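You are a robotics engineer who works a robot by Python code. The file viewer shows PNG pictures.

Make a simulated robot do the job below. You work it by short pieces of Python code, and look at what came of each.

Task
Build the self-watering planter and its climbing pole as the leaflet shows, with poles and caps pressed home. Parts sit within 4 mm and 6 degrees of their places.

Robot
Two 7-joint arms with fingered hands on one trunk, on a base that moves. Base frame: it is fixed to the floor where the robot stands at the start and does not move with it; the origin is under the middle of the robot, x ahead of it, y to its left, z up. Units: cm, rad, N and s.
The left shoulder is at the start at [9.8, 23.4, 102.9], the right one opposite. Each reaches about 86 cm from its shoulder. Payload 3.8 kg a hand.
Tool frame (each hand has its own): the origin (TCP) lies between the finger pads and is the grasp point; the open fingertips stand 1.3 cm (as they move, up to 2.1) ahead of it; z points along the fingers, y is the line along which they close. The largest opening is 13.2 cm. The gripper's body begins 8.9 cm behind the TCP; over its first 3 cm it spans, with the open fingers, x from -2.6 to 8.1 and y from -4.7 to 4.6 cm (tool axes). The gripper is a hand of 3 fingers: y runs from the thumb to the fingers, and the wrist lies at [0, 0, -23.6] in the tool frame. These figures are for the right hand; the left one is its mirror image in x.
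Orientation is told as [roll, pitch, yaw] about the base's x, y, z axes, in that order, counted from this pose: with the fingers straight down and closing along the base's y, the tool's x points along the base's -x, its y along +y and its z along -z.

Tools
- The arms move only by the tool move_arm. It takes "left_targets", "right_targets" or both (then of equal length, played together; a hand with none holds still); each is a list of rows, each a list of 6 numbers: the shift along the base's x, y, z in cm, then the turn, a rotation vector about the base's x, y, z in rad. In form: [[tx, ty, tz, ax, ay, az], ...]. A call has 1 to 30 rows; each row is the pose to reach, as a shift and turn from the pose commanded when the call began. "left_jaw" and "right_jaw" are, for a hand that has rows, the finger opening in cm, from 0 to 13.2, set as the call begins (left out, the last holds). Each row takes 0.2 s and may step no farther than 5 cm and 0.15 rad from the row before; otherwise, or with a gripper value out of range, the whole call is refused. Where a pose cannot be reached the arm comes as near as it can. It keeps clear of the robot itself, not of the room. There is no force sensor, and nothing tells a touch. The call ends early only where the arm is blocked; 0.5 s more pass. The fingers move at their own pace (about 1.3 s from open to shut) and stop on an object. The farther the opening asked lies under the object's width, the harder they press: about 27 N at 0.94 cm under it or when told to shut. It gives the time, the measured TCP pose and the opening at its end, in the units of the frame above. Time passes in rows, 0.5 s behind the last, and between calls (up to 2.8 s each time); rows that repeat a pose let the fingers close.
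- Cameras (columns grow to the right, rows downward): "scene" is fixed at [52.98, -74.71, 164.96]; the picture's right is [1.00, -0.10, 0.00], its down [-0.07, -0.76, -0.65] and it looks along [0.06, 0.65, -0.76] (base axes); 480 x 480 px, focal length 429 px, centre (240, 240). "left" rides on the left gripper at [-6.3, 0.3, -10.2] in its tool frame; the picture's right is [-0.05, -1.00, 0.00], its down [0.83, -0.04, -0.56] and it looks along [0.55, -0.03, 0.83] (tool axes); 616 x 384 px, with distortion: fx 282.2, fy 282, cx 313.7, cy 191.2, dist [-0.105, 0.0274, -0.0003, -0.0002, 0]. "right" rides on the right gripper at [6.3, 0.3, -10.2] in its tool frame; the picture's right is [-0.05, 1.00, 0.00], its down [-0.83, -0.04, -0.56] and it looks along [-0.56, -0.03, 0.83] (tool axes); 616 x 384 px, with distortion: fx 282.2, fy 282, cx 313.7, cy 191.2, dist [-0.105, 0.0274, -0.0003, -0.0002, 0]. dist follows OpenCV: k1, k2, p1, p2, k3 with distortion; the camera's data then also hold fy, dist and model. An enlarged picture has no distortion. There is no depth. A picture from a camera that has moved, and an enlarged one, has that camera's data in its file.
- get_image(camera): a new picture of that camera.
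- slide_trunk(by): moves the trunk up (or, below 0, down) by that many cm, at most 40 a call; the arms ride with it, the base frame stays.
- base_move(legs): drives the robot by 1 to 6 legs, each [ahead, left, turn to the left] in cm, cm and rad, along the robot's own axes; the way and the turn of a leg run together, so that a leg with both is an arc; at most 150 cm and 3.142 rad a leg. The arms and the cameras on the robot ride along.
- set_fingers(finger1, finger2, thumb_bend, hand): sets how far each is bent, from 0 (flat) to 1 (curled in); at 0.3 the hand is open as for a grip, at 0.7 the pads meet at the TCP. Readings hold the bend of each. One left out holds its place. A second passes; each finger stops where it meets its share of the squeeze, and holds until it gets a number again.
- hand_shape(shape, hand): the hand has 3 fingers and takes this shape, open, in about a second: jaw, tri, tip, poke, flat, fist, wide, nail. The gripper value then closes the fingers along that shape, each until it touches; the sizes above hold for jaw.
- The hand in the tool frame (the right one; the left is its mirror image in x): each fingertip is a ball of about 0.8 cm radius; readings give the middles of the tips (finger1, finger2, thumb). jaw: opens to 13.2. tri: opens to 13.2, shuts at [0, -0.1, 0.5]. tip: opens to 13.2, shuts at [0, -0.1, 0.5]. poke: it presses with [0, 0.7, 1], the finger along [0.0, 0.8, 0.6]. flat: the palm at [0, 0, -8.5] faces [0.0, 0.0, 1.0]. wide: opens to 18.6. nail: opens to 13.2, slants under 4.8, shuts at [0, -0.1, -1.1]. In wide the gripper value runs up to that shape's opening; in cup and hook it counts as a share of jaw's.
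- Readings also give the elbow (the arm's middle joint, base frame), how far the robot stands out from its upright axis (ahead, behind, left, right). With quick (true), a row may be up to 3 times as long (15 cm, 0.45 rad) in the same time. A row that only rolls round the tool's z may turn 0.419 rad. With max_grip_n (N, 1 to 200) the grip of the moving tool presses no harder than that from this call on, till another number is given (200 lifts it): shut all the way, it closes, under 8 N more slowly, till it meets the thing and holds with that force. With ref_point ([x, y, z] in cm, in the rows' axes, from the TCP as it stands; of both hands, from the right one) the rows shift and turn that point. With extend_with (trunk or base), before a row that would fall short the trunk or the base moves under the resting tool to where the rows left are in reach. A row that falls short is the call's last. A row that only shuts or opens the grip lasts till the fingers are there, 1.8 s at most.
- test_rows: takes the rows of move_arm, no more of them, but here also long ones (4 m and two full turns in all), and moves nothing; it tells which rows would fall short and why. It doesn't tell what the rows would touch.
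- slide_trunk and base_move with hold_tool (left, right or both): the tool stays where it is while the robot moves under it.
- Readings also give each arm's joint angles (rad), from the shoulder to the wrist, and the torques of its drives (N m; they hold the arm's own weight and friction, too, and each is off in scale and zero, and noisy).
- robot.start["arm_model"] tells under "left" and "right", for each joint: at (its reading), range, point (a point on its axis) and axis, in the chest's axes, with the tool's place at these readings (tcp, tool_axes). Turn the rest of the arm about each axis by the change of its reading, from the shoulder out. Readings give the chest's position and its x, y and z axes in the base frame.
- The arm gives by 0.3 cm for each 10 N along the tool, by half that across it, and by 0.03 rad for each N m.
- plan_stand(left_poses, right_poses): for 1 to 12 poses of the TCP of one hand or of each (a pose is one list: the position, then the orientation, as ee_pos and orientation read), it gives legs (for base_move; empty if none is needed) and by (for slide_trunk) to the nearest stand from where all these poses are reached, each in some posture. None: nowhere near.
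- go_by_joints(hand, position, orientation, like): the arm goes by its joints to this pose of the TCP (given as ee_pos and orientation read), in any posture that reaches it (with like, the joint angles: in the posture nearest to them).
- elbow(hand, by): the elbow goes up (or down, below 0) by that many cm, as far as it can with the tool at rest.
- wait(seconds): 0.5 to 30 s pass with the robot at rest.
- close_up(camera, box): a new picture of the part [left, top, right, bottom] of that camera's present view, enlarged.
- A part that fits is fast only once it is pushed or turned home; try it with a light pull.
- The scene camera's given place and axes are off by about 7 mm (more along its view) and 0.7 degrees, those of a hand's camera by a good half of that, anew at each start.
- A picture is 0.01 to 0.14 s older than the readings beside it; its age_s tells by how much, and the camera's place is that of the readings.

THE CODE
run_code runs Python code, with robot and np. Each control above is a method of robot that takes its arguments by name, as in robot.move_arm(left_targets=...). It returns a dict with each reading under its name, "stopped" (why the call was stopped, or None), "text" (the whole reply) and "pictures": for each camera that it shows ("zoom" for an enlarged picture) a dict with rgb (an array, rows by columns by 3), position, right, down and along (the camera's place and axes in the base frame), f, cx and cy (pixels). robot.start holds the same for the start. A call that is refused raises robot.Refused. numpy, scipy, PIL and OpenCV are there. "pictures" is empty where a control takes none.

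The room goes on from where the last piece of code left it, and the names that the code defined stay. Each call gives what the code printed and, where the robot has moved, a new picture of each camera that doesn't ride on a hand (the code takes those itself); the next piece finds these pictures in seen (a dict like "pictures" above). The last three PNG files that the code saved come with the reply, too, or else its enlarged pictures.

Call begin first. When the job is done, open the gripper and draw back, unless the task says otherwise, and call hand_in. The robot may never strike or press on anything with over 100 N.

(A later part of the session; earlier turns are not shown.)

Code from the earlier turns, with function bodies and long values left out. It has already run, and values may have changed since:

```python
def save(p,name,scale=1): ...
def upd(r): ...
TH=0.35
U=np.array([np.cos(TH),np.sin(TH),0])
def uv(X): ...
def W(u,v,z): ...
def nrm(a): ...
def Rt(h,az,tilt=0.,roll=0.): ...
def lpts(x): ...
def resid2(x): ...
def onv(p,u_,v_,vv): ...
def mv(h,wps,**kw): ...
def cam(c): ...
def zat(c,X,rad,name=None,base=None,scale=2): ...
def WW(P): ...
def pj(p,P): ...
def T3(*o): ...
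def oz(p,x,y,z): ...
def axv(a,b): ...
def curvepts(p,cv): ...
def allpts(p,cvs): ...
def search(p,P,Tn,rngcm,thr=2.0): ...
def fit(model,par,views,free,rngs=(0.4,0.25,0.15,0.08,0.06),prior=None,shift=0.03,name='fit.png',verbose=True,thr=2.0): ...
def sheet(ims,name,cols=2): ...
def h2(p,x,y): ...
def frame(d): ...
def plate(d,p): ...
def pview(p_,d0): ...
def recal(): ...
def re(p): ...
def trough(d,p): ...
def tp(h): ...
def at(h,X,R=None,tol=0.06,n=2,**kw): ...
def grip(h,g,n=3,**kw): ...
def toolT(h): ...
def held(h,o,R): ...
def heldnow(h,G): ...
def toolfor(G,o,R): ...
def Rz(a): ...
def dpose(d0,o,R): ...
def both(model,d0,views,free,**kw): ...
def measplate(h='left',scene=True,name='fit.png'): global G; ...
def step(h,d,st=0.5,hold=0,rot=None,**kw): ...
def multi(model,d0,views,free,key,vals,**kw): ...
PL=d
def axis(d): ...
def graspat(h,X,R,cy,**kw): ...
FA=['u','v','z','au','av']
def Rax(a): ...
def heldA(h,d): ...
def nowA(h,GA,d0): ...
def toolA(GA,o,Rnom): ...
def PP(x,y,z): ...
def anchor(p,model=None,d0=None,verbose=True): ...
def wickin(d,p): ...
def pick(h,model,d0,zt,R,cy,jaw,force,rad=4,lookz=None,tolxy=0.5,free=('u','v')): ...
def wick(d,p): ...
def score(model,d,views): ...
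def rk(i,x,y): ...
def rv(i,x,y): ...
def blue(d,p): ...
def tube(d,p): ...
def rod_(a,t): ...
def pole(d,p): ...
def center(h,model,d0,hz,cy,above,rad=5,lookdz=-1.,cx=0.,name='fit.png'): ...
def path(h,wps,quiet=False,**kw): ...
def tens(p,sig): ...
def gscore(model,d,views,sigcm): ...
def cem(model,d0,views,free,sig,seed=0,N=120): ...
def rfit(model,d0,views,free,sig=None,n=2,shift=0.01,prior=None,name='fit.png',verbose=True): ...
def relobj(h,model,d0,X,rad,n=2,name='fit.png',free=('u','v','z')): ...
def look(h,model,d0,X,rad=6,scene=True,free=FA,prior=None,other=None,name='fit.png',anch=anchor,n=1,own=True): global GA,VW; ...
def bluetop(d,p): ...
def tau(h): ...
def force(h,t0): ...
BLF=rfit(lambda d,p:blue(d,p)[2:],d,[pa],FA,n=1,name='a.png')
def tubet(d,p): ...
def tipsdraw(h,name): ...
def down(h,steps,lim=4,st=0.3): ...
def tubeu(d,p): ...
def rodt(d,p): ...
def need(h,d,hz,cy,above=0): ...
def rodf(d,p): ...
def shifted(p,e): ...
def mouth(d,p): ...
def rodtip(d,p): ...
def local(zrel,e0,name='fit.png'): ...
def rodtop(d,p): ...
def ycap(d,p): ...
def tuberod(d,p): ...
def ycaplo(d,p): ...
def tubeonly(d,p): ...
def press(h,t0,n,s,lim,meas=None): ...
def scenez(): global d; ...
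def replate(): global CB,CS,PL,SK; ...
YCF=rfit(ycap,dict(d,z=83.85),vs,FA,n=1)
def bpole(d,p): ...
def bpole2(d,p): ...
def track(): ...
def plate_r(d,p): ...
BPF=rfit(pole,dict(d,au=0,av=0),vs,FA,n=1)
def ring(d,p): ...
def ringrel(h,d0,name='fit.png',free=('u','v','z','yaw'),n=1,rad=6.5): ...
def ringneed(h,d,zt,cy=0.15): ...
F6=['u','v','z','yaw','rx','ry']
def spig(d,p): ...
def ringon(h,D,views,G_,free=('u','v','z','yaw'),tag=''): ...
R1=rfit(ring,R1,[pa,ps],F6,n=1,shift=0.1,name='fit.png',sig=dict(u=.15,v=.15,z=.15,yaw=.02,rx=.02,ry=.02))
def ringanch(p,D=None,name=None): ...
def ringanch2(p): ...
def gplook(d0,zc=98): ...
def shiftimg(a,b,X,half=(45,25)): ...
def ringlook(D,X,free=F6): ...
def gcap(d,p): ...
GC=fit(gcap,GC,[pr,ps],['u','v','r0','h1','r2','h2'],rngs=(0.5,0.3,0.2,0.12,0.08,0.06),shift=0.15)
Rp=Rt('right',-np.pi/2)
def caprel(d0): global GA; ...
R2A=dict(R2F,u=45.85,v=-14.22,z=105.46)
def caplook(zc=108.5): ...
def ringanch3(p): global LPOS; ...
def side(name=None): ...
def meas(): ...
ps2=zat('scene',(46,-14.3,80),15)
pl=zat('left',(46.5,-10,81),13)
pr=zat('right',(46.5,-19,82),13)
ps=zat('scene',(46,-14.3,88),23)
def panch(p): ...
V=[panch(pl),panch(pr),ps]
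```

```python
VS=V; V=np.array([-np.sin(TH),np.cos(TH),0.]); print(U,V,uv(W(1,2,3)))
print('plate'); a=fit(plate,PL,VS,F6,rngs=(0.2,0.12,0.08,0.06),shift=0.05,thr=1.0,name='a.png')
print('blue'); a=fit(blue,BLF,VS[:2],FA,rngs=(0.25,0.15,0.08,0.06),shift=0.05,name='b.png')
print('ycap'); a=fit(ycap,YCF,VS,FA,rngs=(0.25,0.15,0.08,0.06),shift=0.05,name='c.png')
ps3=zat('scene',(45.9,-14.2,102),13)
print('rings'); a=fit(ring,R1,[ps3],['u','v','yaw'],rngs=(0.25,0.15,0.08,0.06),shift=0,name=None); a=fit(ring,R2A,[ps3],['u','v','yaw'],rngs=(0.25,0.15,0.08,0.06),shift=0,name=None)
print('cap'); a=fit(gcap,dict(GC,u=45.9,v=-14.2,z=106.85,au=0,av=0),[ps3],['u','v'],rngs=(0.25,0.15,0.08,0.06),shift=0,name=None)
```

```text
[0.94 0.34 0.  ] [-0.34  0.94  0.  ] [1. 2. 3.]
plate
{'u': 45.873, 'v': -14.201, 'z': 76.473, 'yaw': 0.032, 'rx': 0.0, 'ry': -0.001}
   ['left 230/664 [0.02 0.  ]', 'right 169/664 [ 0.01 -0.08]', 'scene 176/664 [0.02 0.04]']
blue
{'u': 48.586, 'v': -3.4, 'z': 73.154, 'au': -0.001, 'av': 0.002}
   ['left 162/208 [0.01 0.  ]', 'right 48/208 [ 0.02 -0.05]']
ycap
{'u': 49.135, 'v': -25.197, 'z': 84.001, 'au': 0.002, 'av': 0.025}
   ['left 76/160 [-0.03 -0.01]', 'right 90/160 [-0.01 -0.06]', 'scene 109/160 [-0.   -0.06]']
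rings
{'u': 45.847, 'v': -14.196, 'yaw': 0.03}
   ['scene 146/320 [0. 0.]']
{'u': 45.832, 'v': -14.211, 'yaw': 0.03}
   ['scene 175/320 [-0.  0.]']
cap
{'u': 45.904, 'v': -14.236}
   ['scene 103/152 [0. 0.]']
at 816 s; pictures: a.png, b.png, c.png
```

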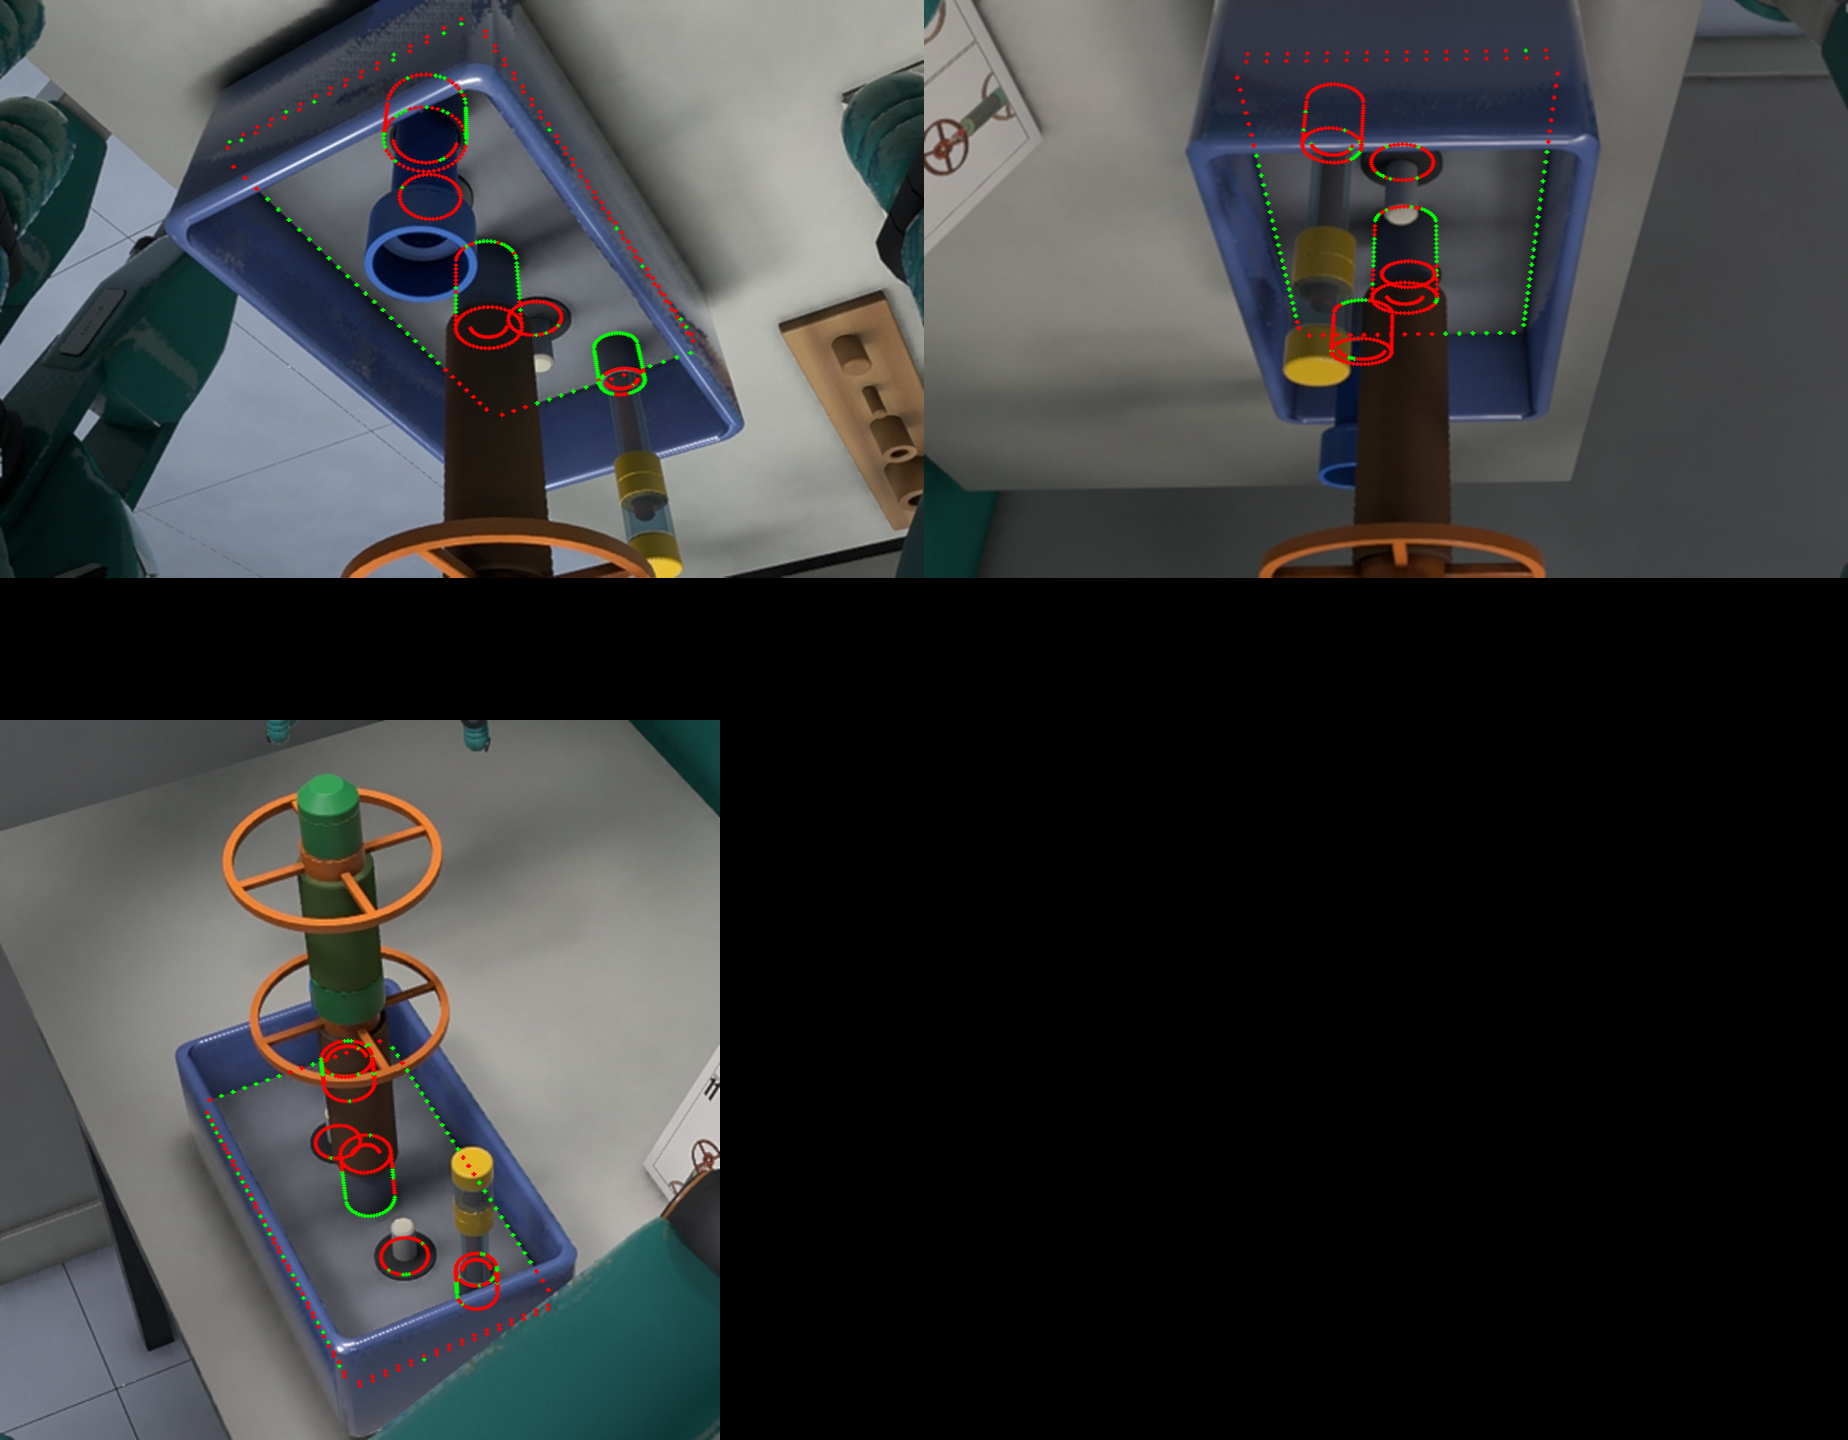

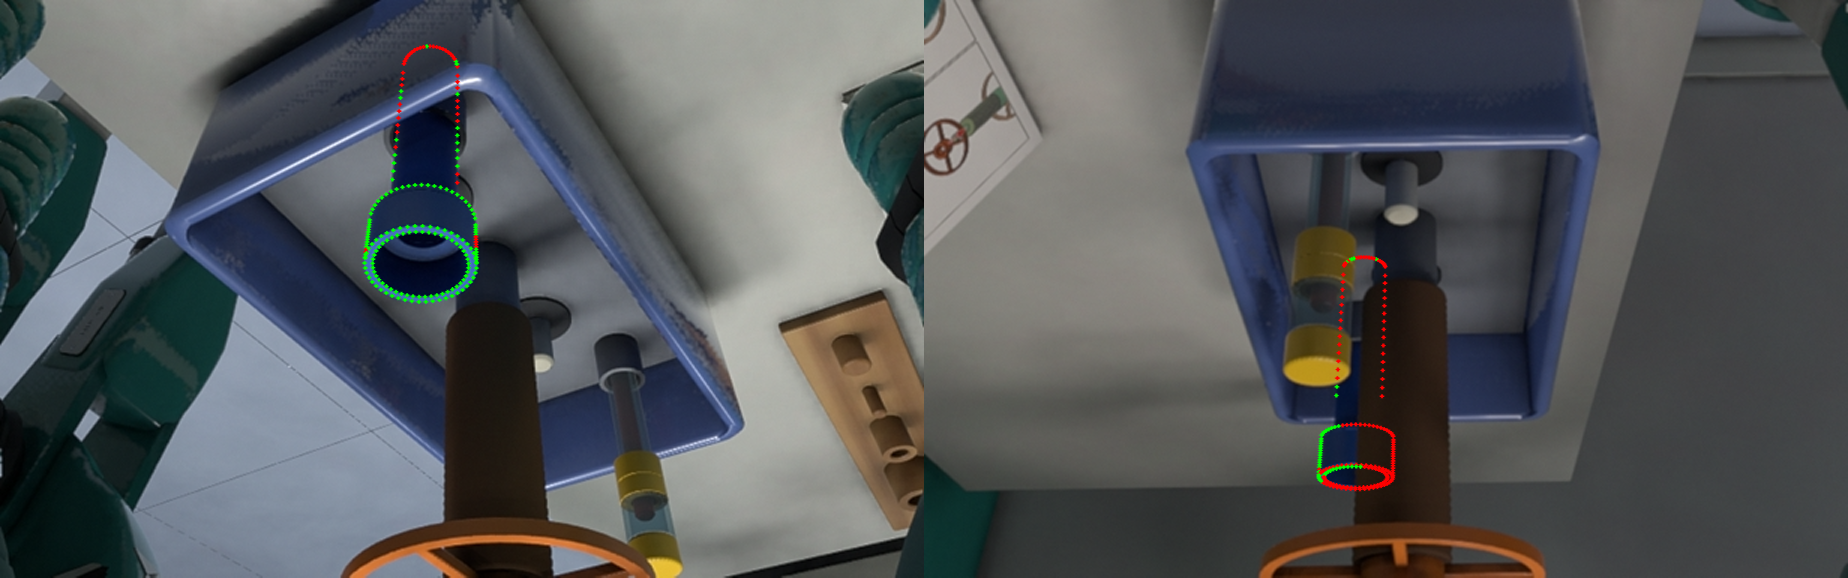

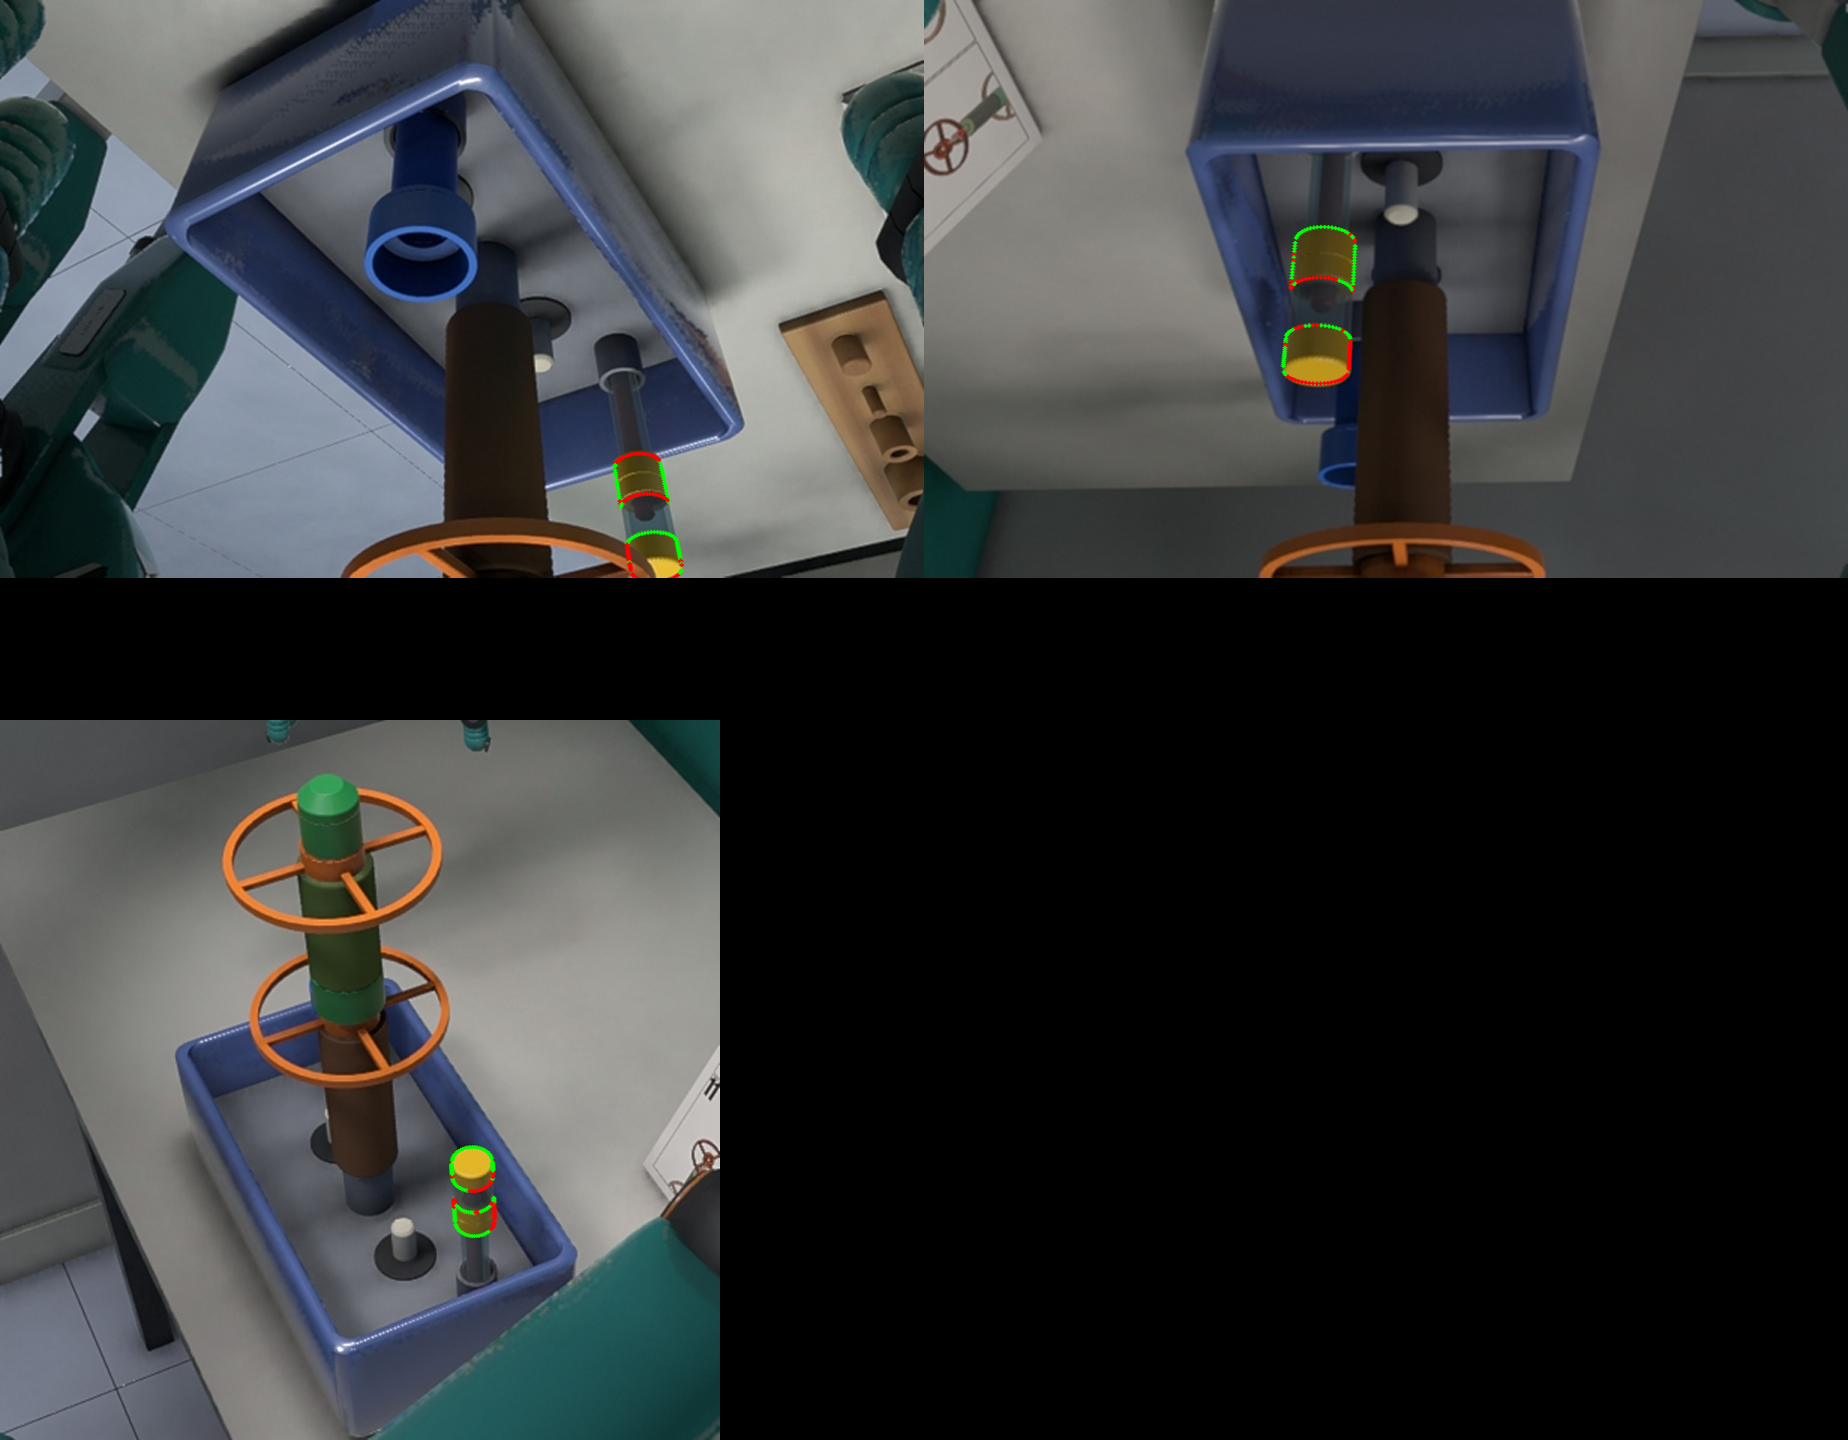

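```python
def rim(d,p):
    o,R=frame(d); T=lambda *x:o+R@np.array(x,float); cv=[]; C=R.T@(uv(p['position'])-o)
    for A,B in [((1,1),(1,-1)),((-1,1),(-1,-1)),((1,1),(-1,1)),((1,-1),(-1,-1))]:
        nn=np.r_[(np.array(A)+np.array(B))/2,0]
        a=np.array([A[0]*d['ca'],A[1]*d['cb'],0.]);b=np.array([B[0]*d['ca'],B[1]*d['cb'],0.]); e=nrm(b-a); a=a+1.3*e;b=b-1.3*e
        v_=C-a; v_-=e*(v_@e); k=nrm(np.cross(e,v_)); k*=np.sign(k[2])
        cv.append(('l',T(*(a+d['rr']*k)),T(*(b+d['rr']*k)),40))
    return cv
def panch2(p):
    d=fit(plate,PL,[p],['u','v','z'],rngs=(0.15,0.1,0.08,0.06),shift=0,thr=1.0,prior=dict(u=.05,v=.05,z=.05),name=None,verbose=False)
    e=np.array([d[k]-PL[k] for k in 'uvz']); print(p['cam'],e); q=dict(p); q['position']=p['position']-W(*e); return q
VS2=[panch2(p) for p in VS]
RM=dict(u=46.0,v=-14.4,z=82.1,yaw=0.035,ca=7.75,cb=14.15,rr=0.35,rx=0,ry=0)
RM=fit(rim,RM,VS2,['u','v','z','yaw','ca','cb'],rngs=(0.4,0.25,0.15,0.08,0.06),shift=0,name='a.png')
print('plate minus trough',PL['u']-RM['u'],PL['v']-RM['v'])
```

```text
left [0.08 0.12 0.08]
right [ 0.01 -0.02 -0.04]
scene [0.02 0.01 0.03]
{'u': 45.819, 'v': -14.322, 'z': 81.895, 'yaw': 0.035, 'ca': 8.028, 'cb': 14.143}
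   ['left 44/160 [-0.  0.]', 'right 81/160 [-0. -0.]', 'scene 93/160 [-0. -0.]']
plate minus trough 0.03950239237185116 0.057213895436037276
at 816 s; pictures: a.png
```

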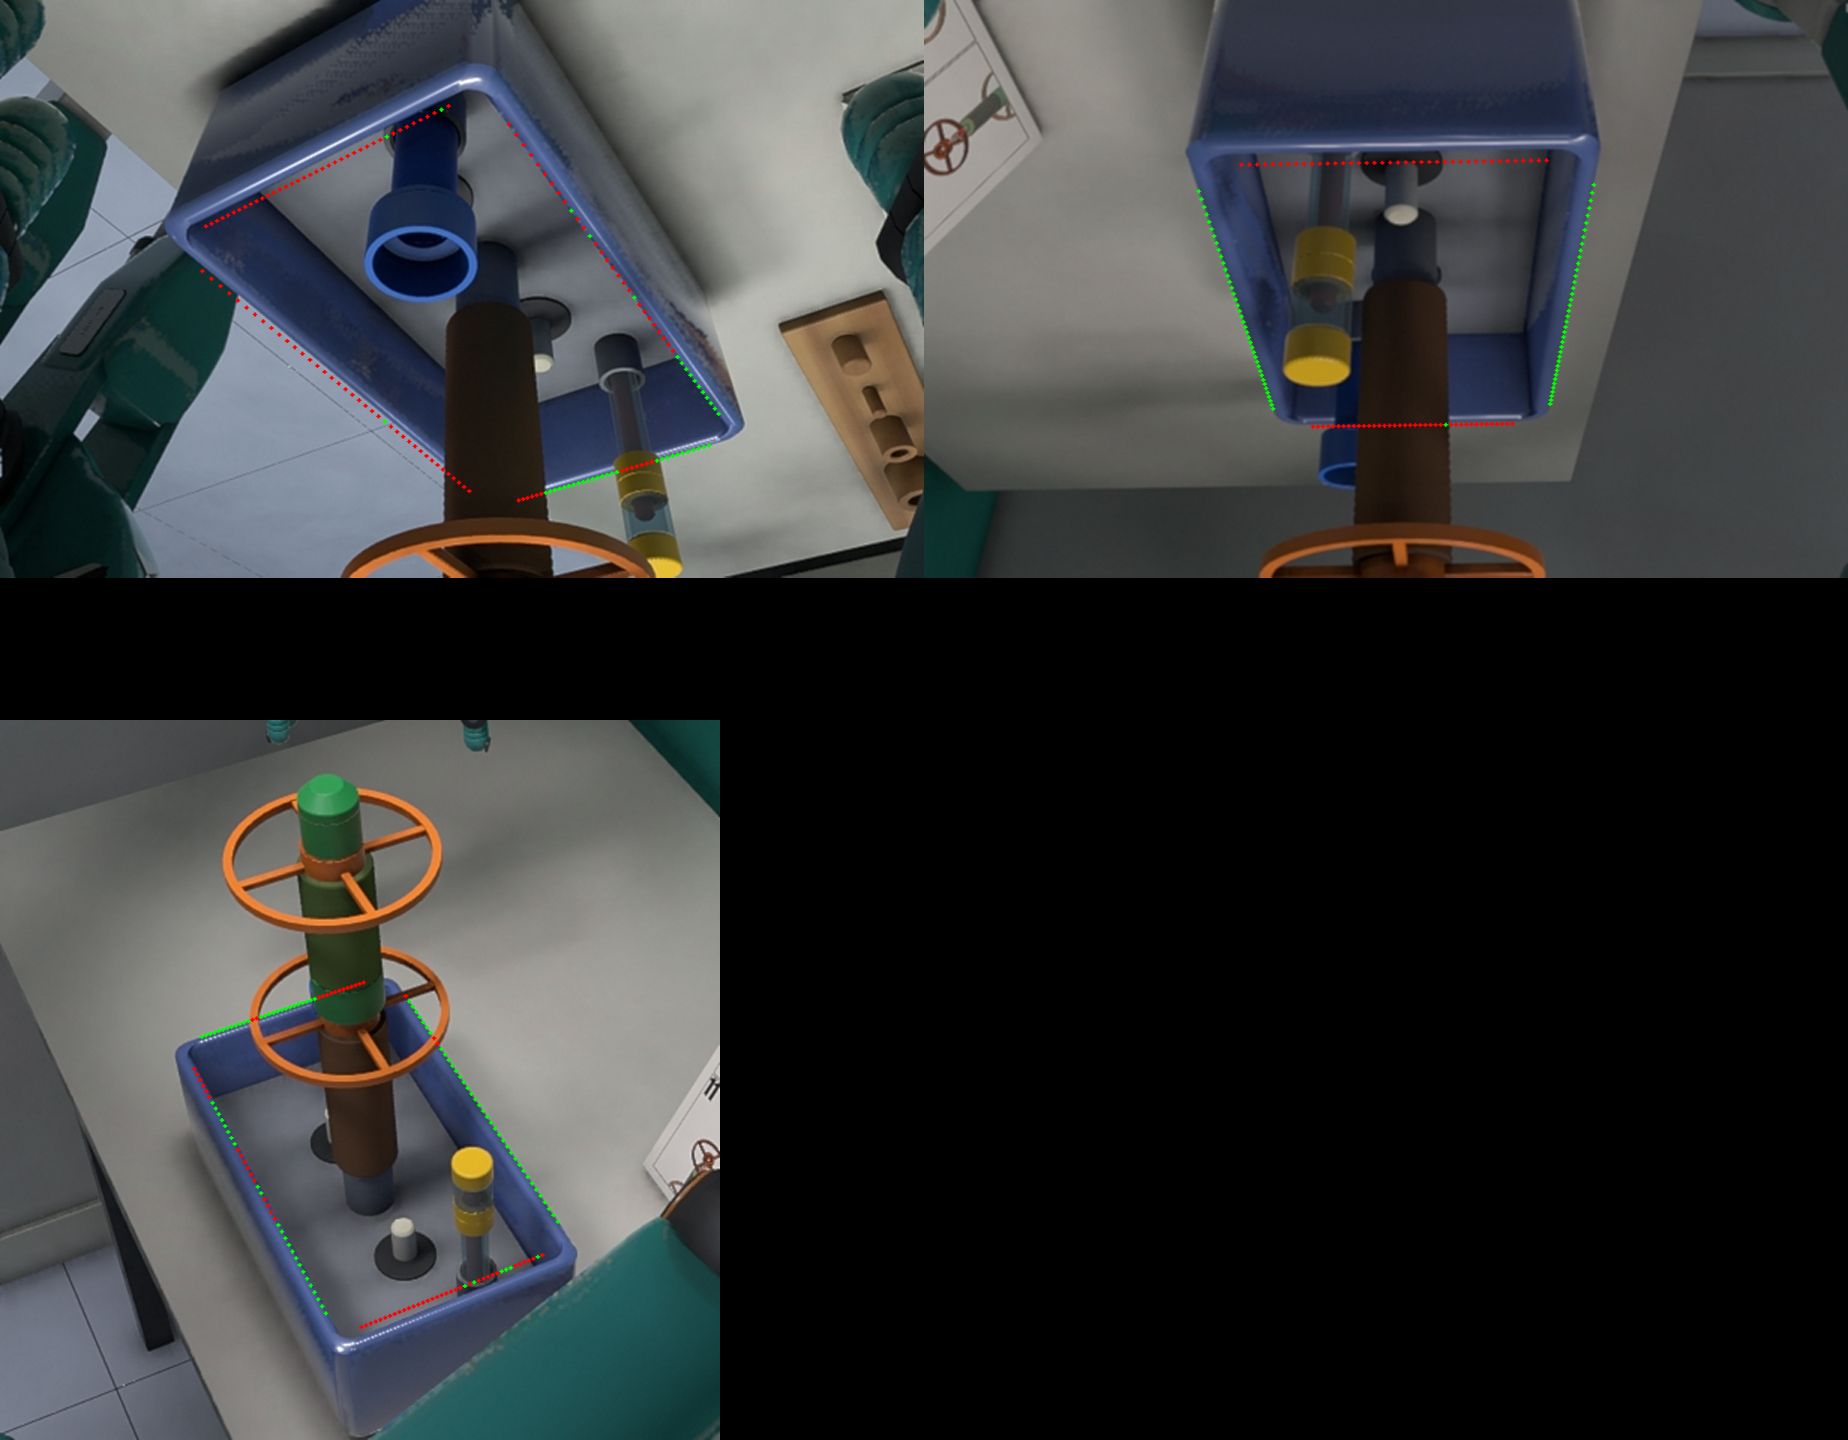

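```python
res=[]
for z0 in (81.3,81.5,81.7):
  for cb in (14.3,14.55):
    for rr in (0.35,0.5):
        d0=dict(RM,z=z0,cb=cb,ca=7.95,rr=rr,u=45.88,v=-14.3)
        dd=fit(rim,d0,VS2,['u','v','z','yaw','ca','cb','rr'],rngs=(0.3,0.2,0.12,0.08,0.06),shift=0,name=None,verbose=False); res.append((score(rim,dd,VS2),dd))
res.sort(key=lambda a:-a[0])
for s,dd in res[:5]: print(int(s),{k:round(float(dd[k]),3) for k in ['u','v','z','yaw','ca','cb','rr']})
RM=fit(rim,res[0][1],VS2,['u','v','z','yaw','ca','cb','rr'],rngs=(0.08,0.06),shift=0,name='a.png')
print('plate minus trough',PL['u']-RM['u'],PL['v']-RM['v'])
```

```text
297 {'u': 45.881, 'v': -14.265, 'z': 80.955, 'yaw': 0.035, 'ca': 8.149, 'cb': 14.622, 'rr': 0.555}
281 {'u': 45.856, 'v': -14.308, 'z': 81.261, 'yaw': 0.035, 'ca': 8.102, 'cb': 14.591, 'rr': 0.493}
281 {'u': 45.856, 'v': -14.308, 'z': 81.261, 'yaw': 0.035, 'ca': 8.103, 'cb': 14.591, 'rr': 0.492}
273 {'u': 45.844, 'v': -14.418, 'z': 81.549, 'yaw': 0.035, 'ca': 8.064, 'cb': 14.496, 'rr': 0.431}
273 {'u': 45.844, 'v': -14.418, 'z': 81.549, 'yaw': 0.035, 'ca': 8.064, 'cb': 14.496, 'rr': 0.432}
{'u': 45.881, 'v': -14.265, 'z': 80.955, 'yaw': 0.035, 'ca': 8.149, 'cb': 14.622, 'rr': 0.555}
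   ['left 119/160 [0. 0.]', 'right 125/160 [-0. -0.]', 'scene 67/160 [-0.  0.]']
plate minus trough -0.02307699108111194 1.6271961385427858e-05
at 816 s; pictures: a.png
```

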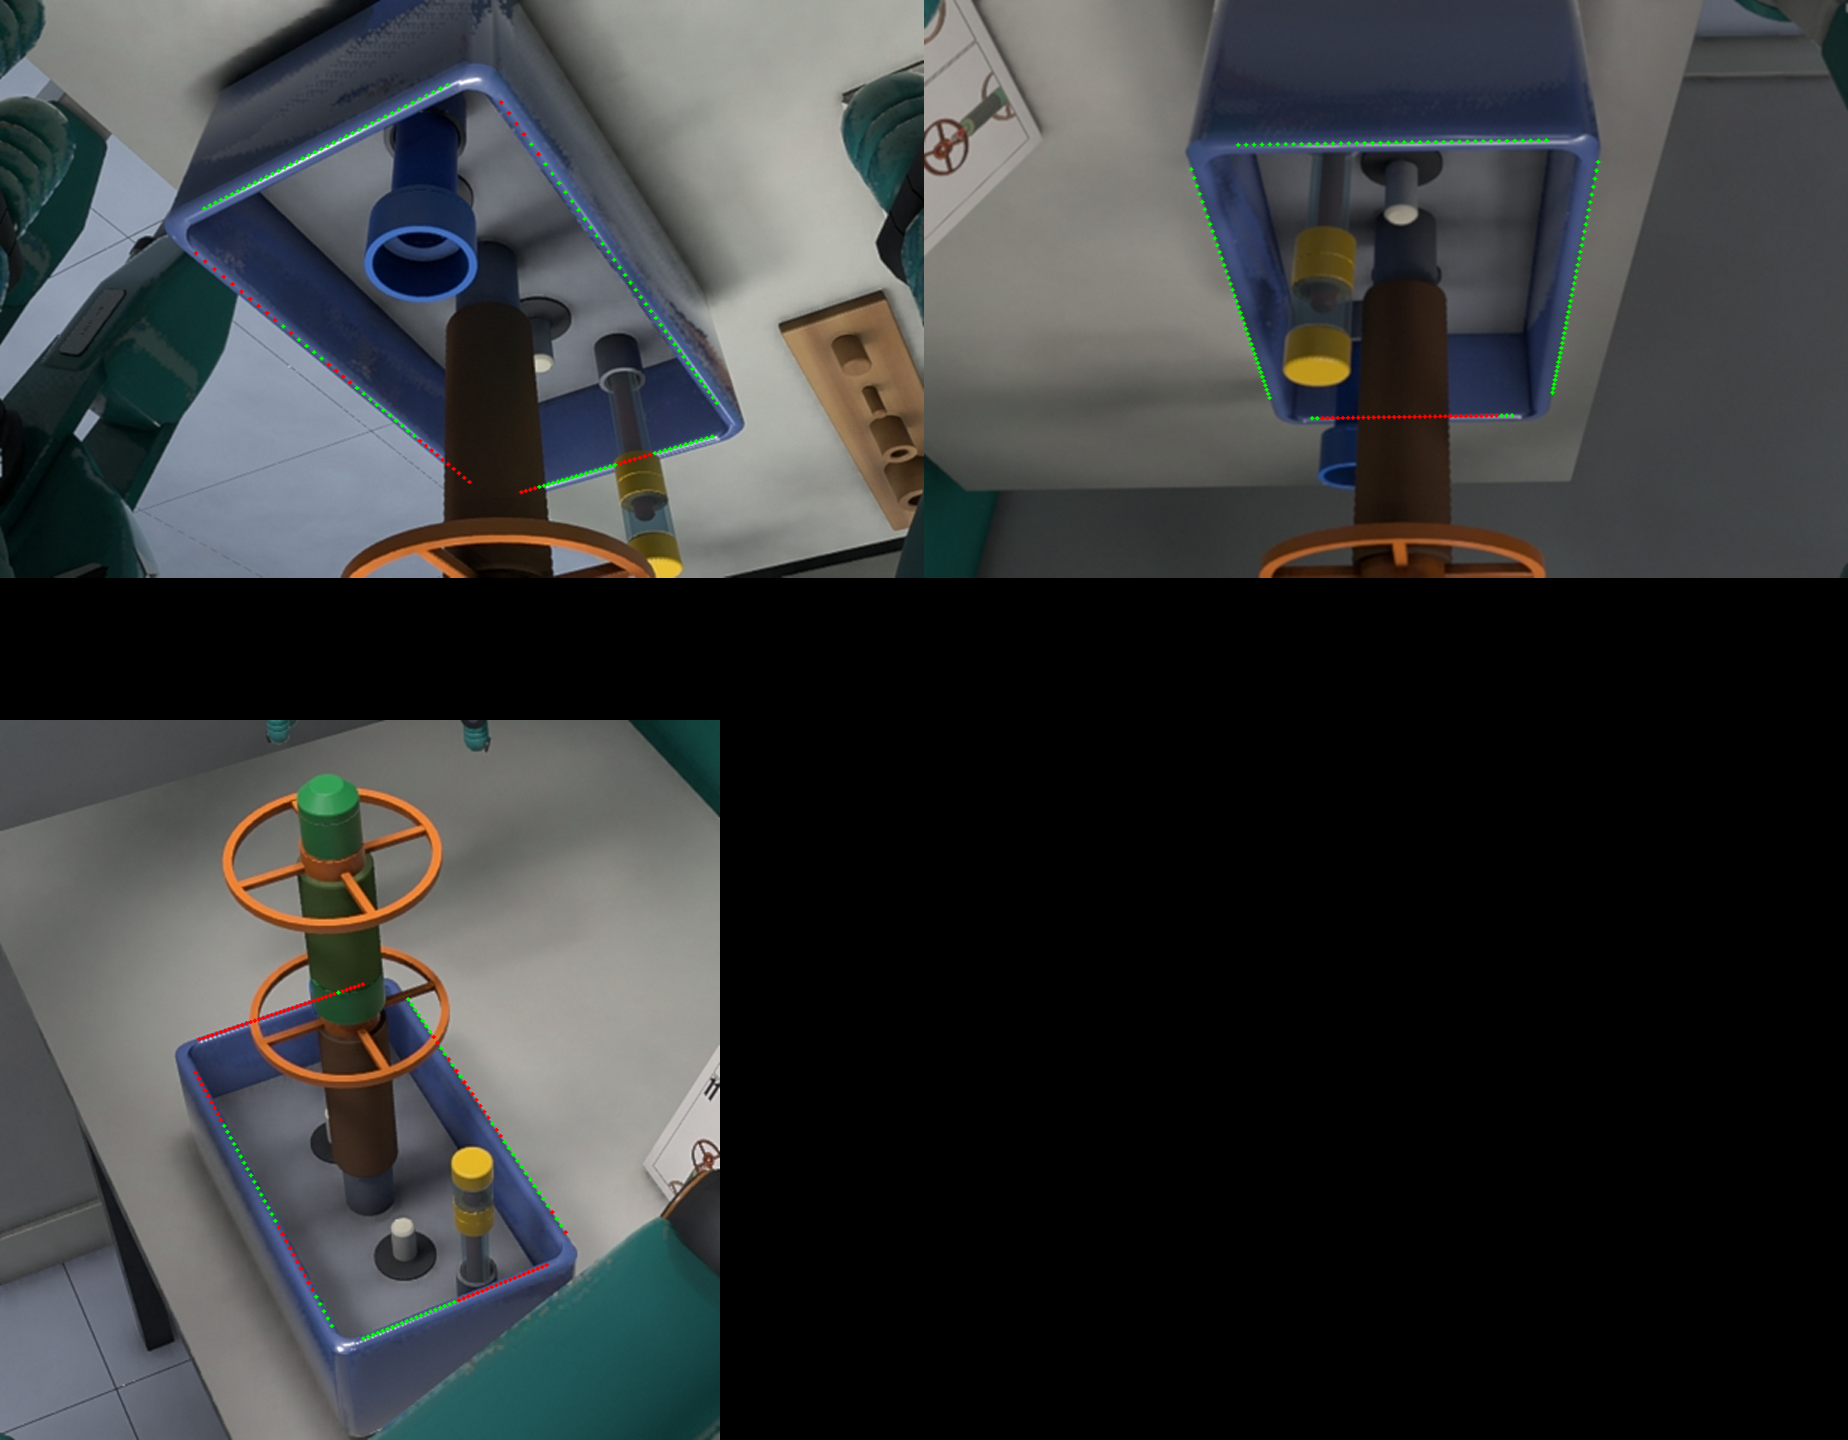

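```python
at('left',(48,20,104),Rt('left',1.2),n=0,jaw=12)
at('right',(30,-64,98),Rt('right',-1.3),n=0,jaw=12)
r=upd(robot.wait(seconds=2))
save(zat('scene',(46,-14.3,89),24),'a.png',2); save(cam('scene'),'b.png',2)
```

```text
left at [ 47.81  20.16 103.54] rot err [ 7. -2. -1.] gap 12.06 elbow [ 23.6   37.6  127.05] q [ 1.66  1.61 -1.31  1.96 -1.31  1.55  0.36]
right at [ 29.73 -64.16  97.95] rot err [-0. -2.  2.] gap 12.05 elbow [  1.45 -66.63 130.79] q [ 1.43  2.31 -1.52  2.23 -1.31  1.23 -0.08]
at 822 s; pictures: scene, a.png, b.png
```

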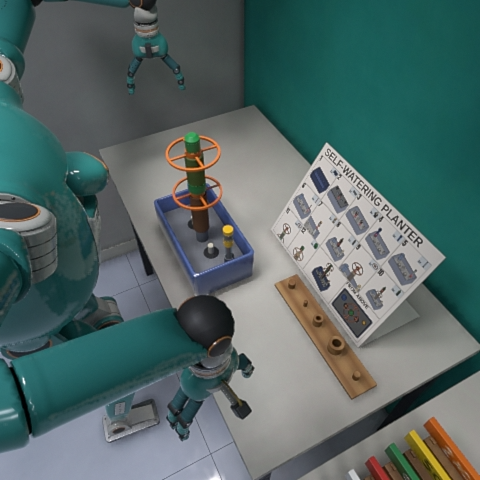

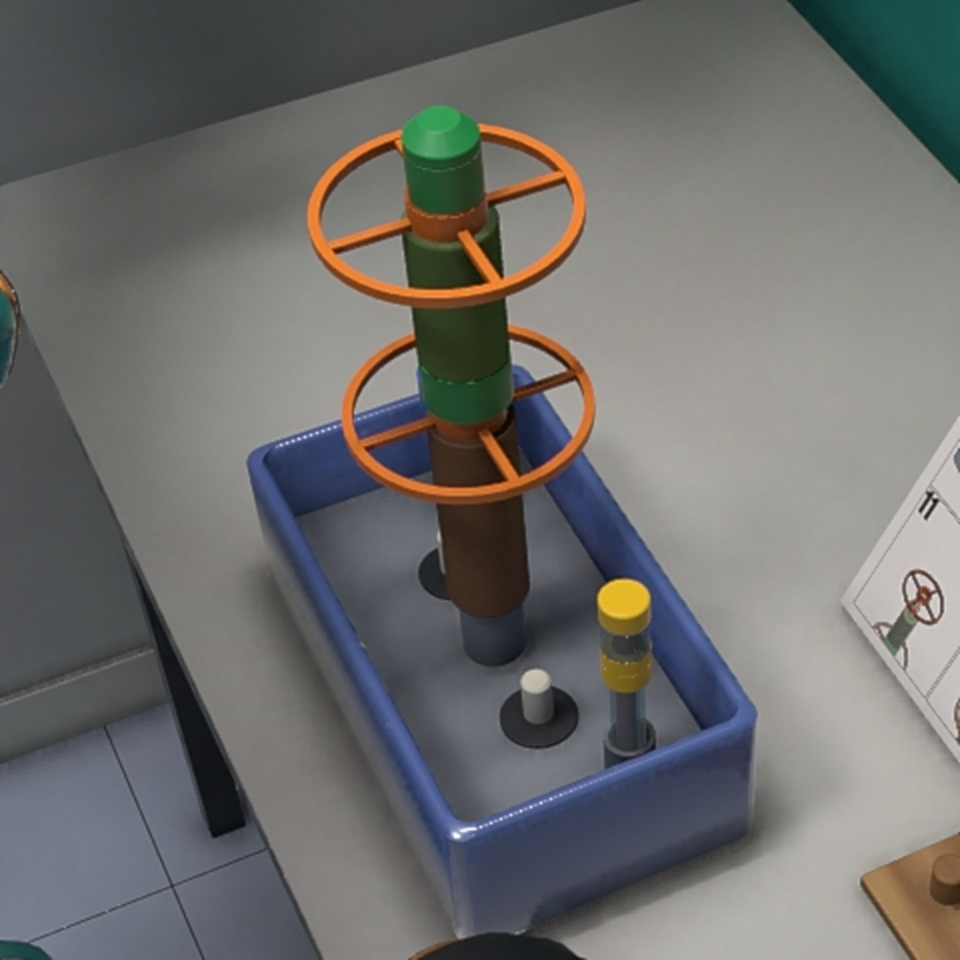

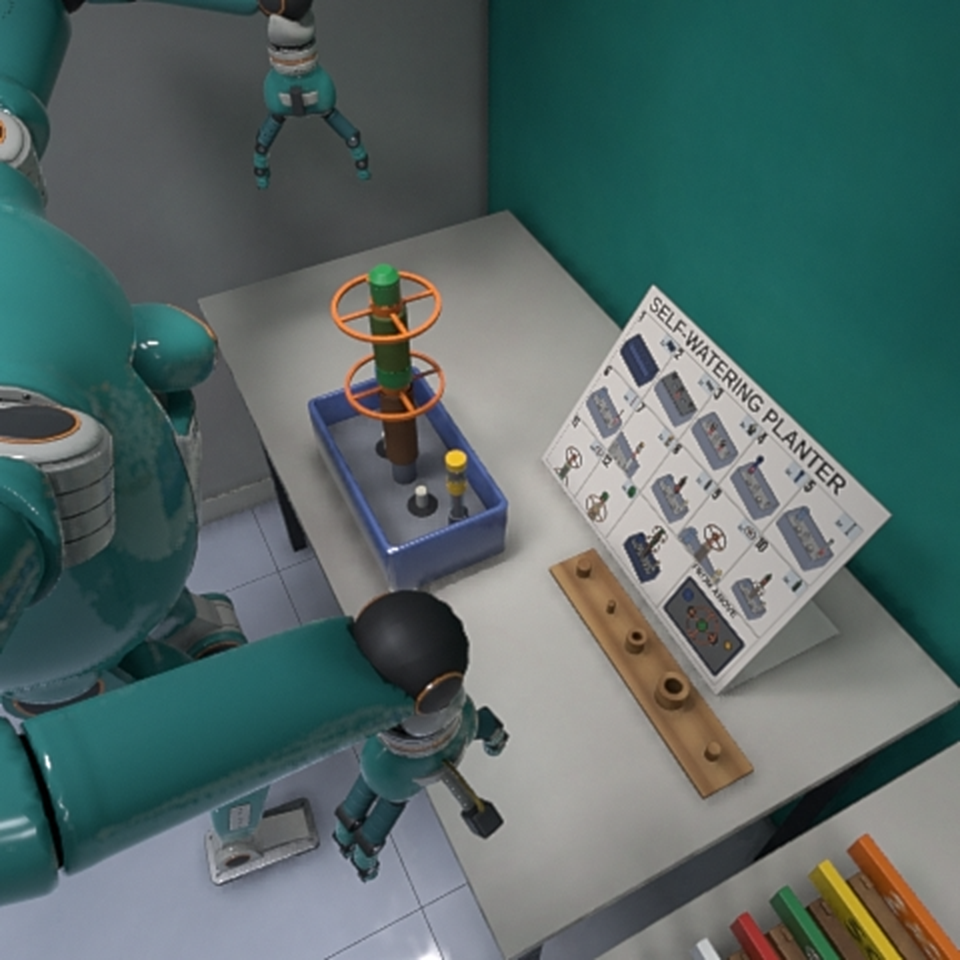

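Request:
hand_in()

```text
Handed in.
```

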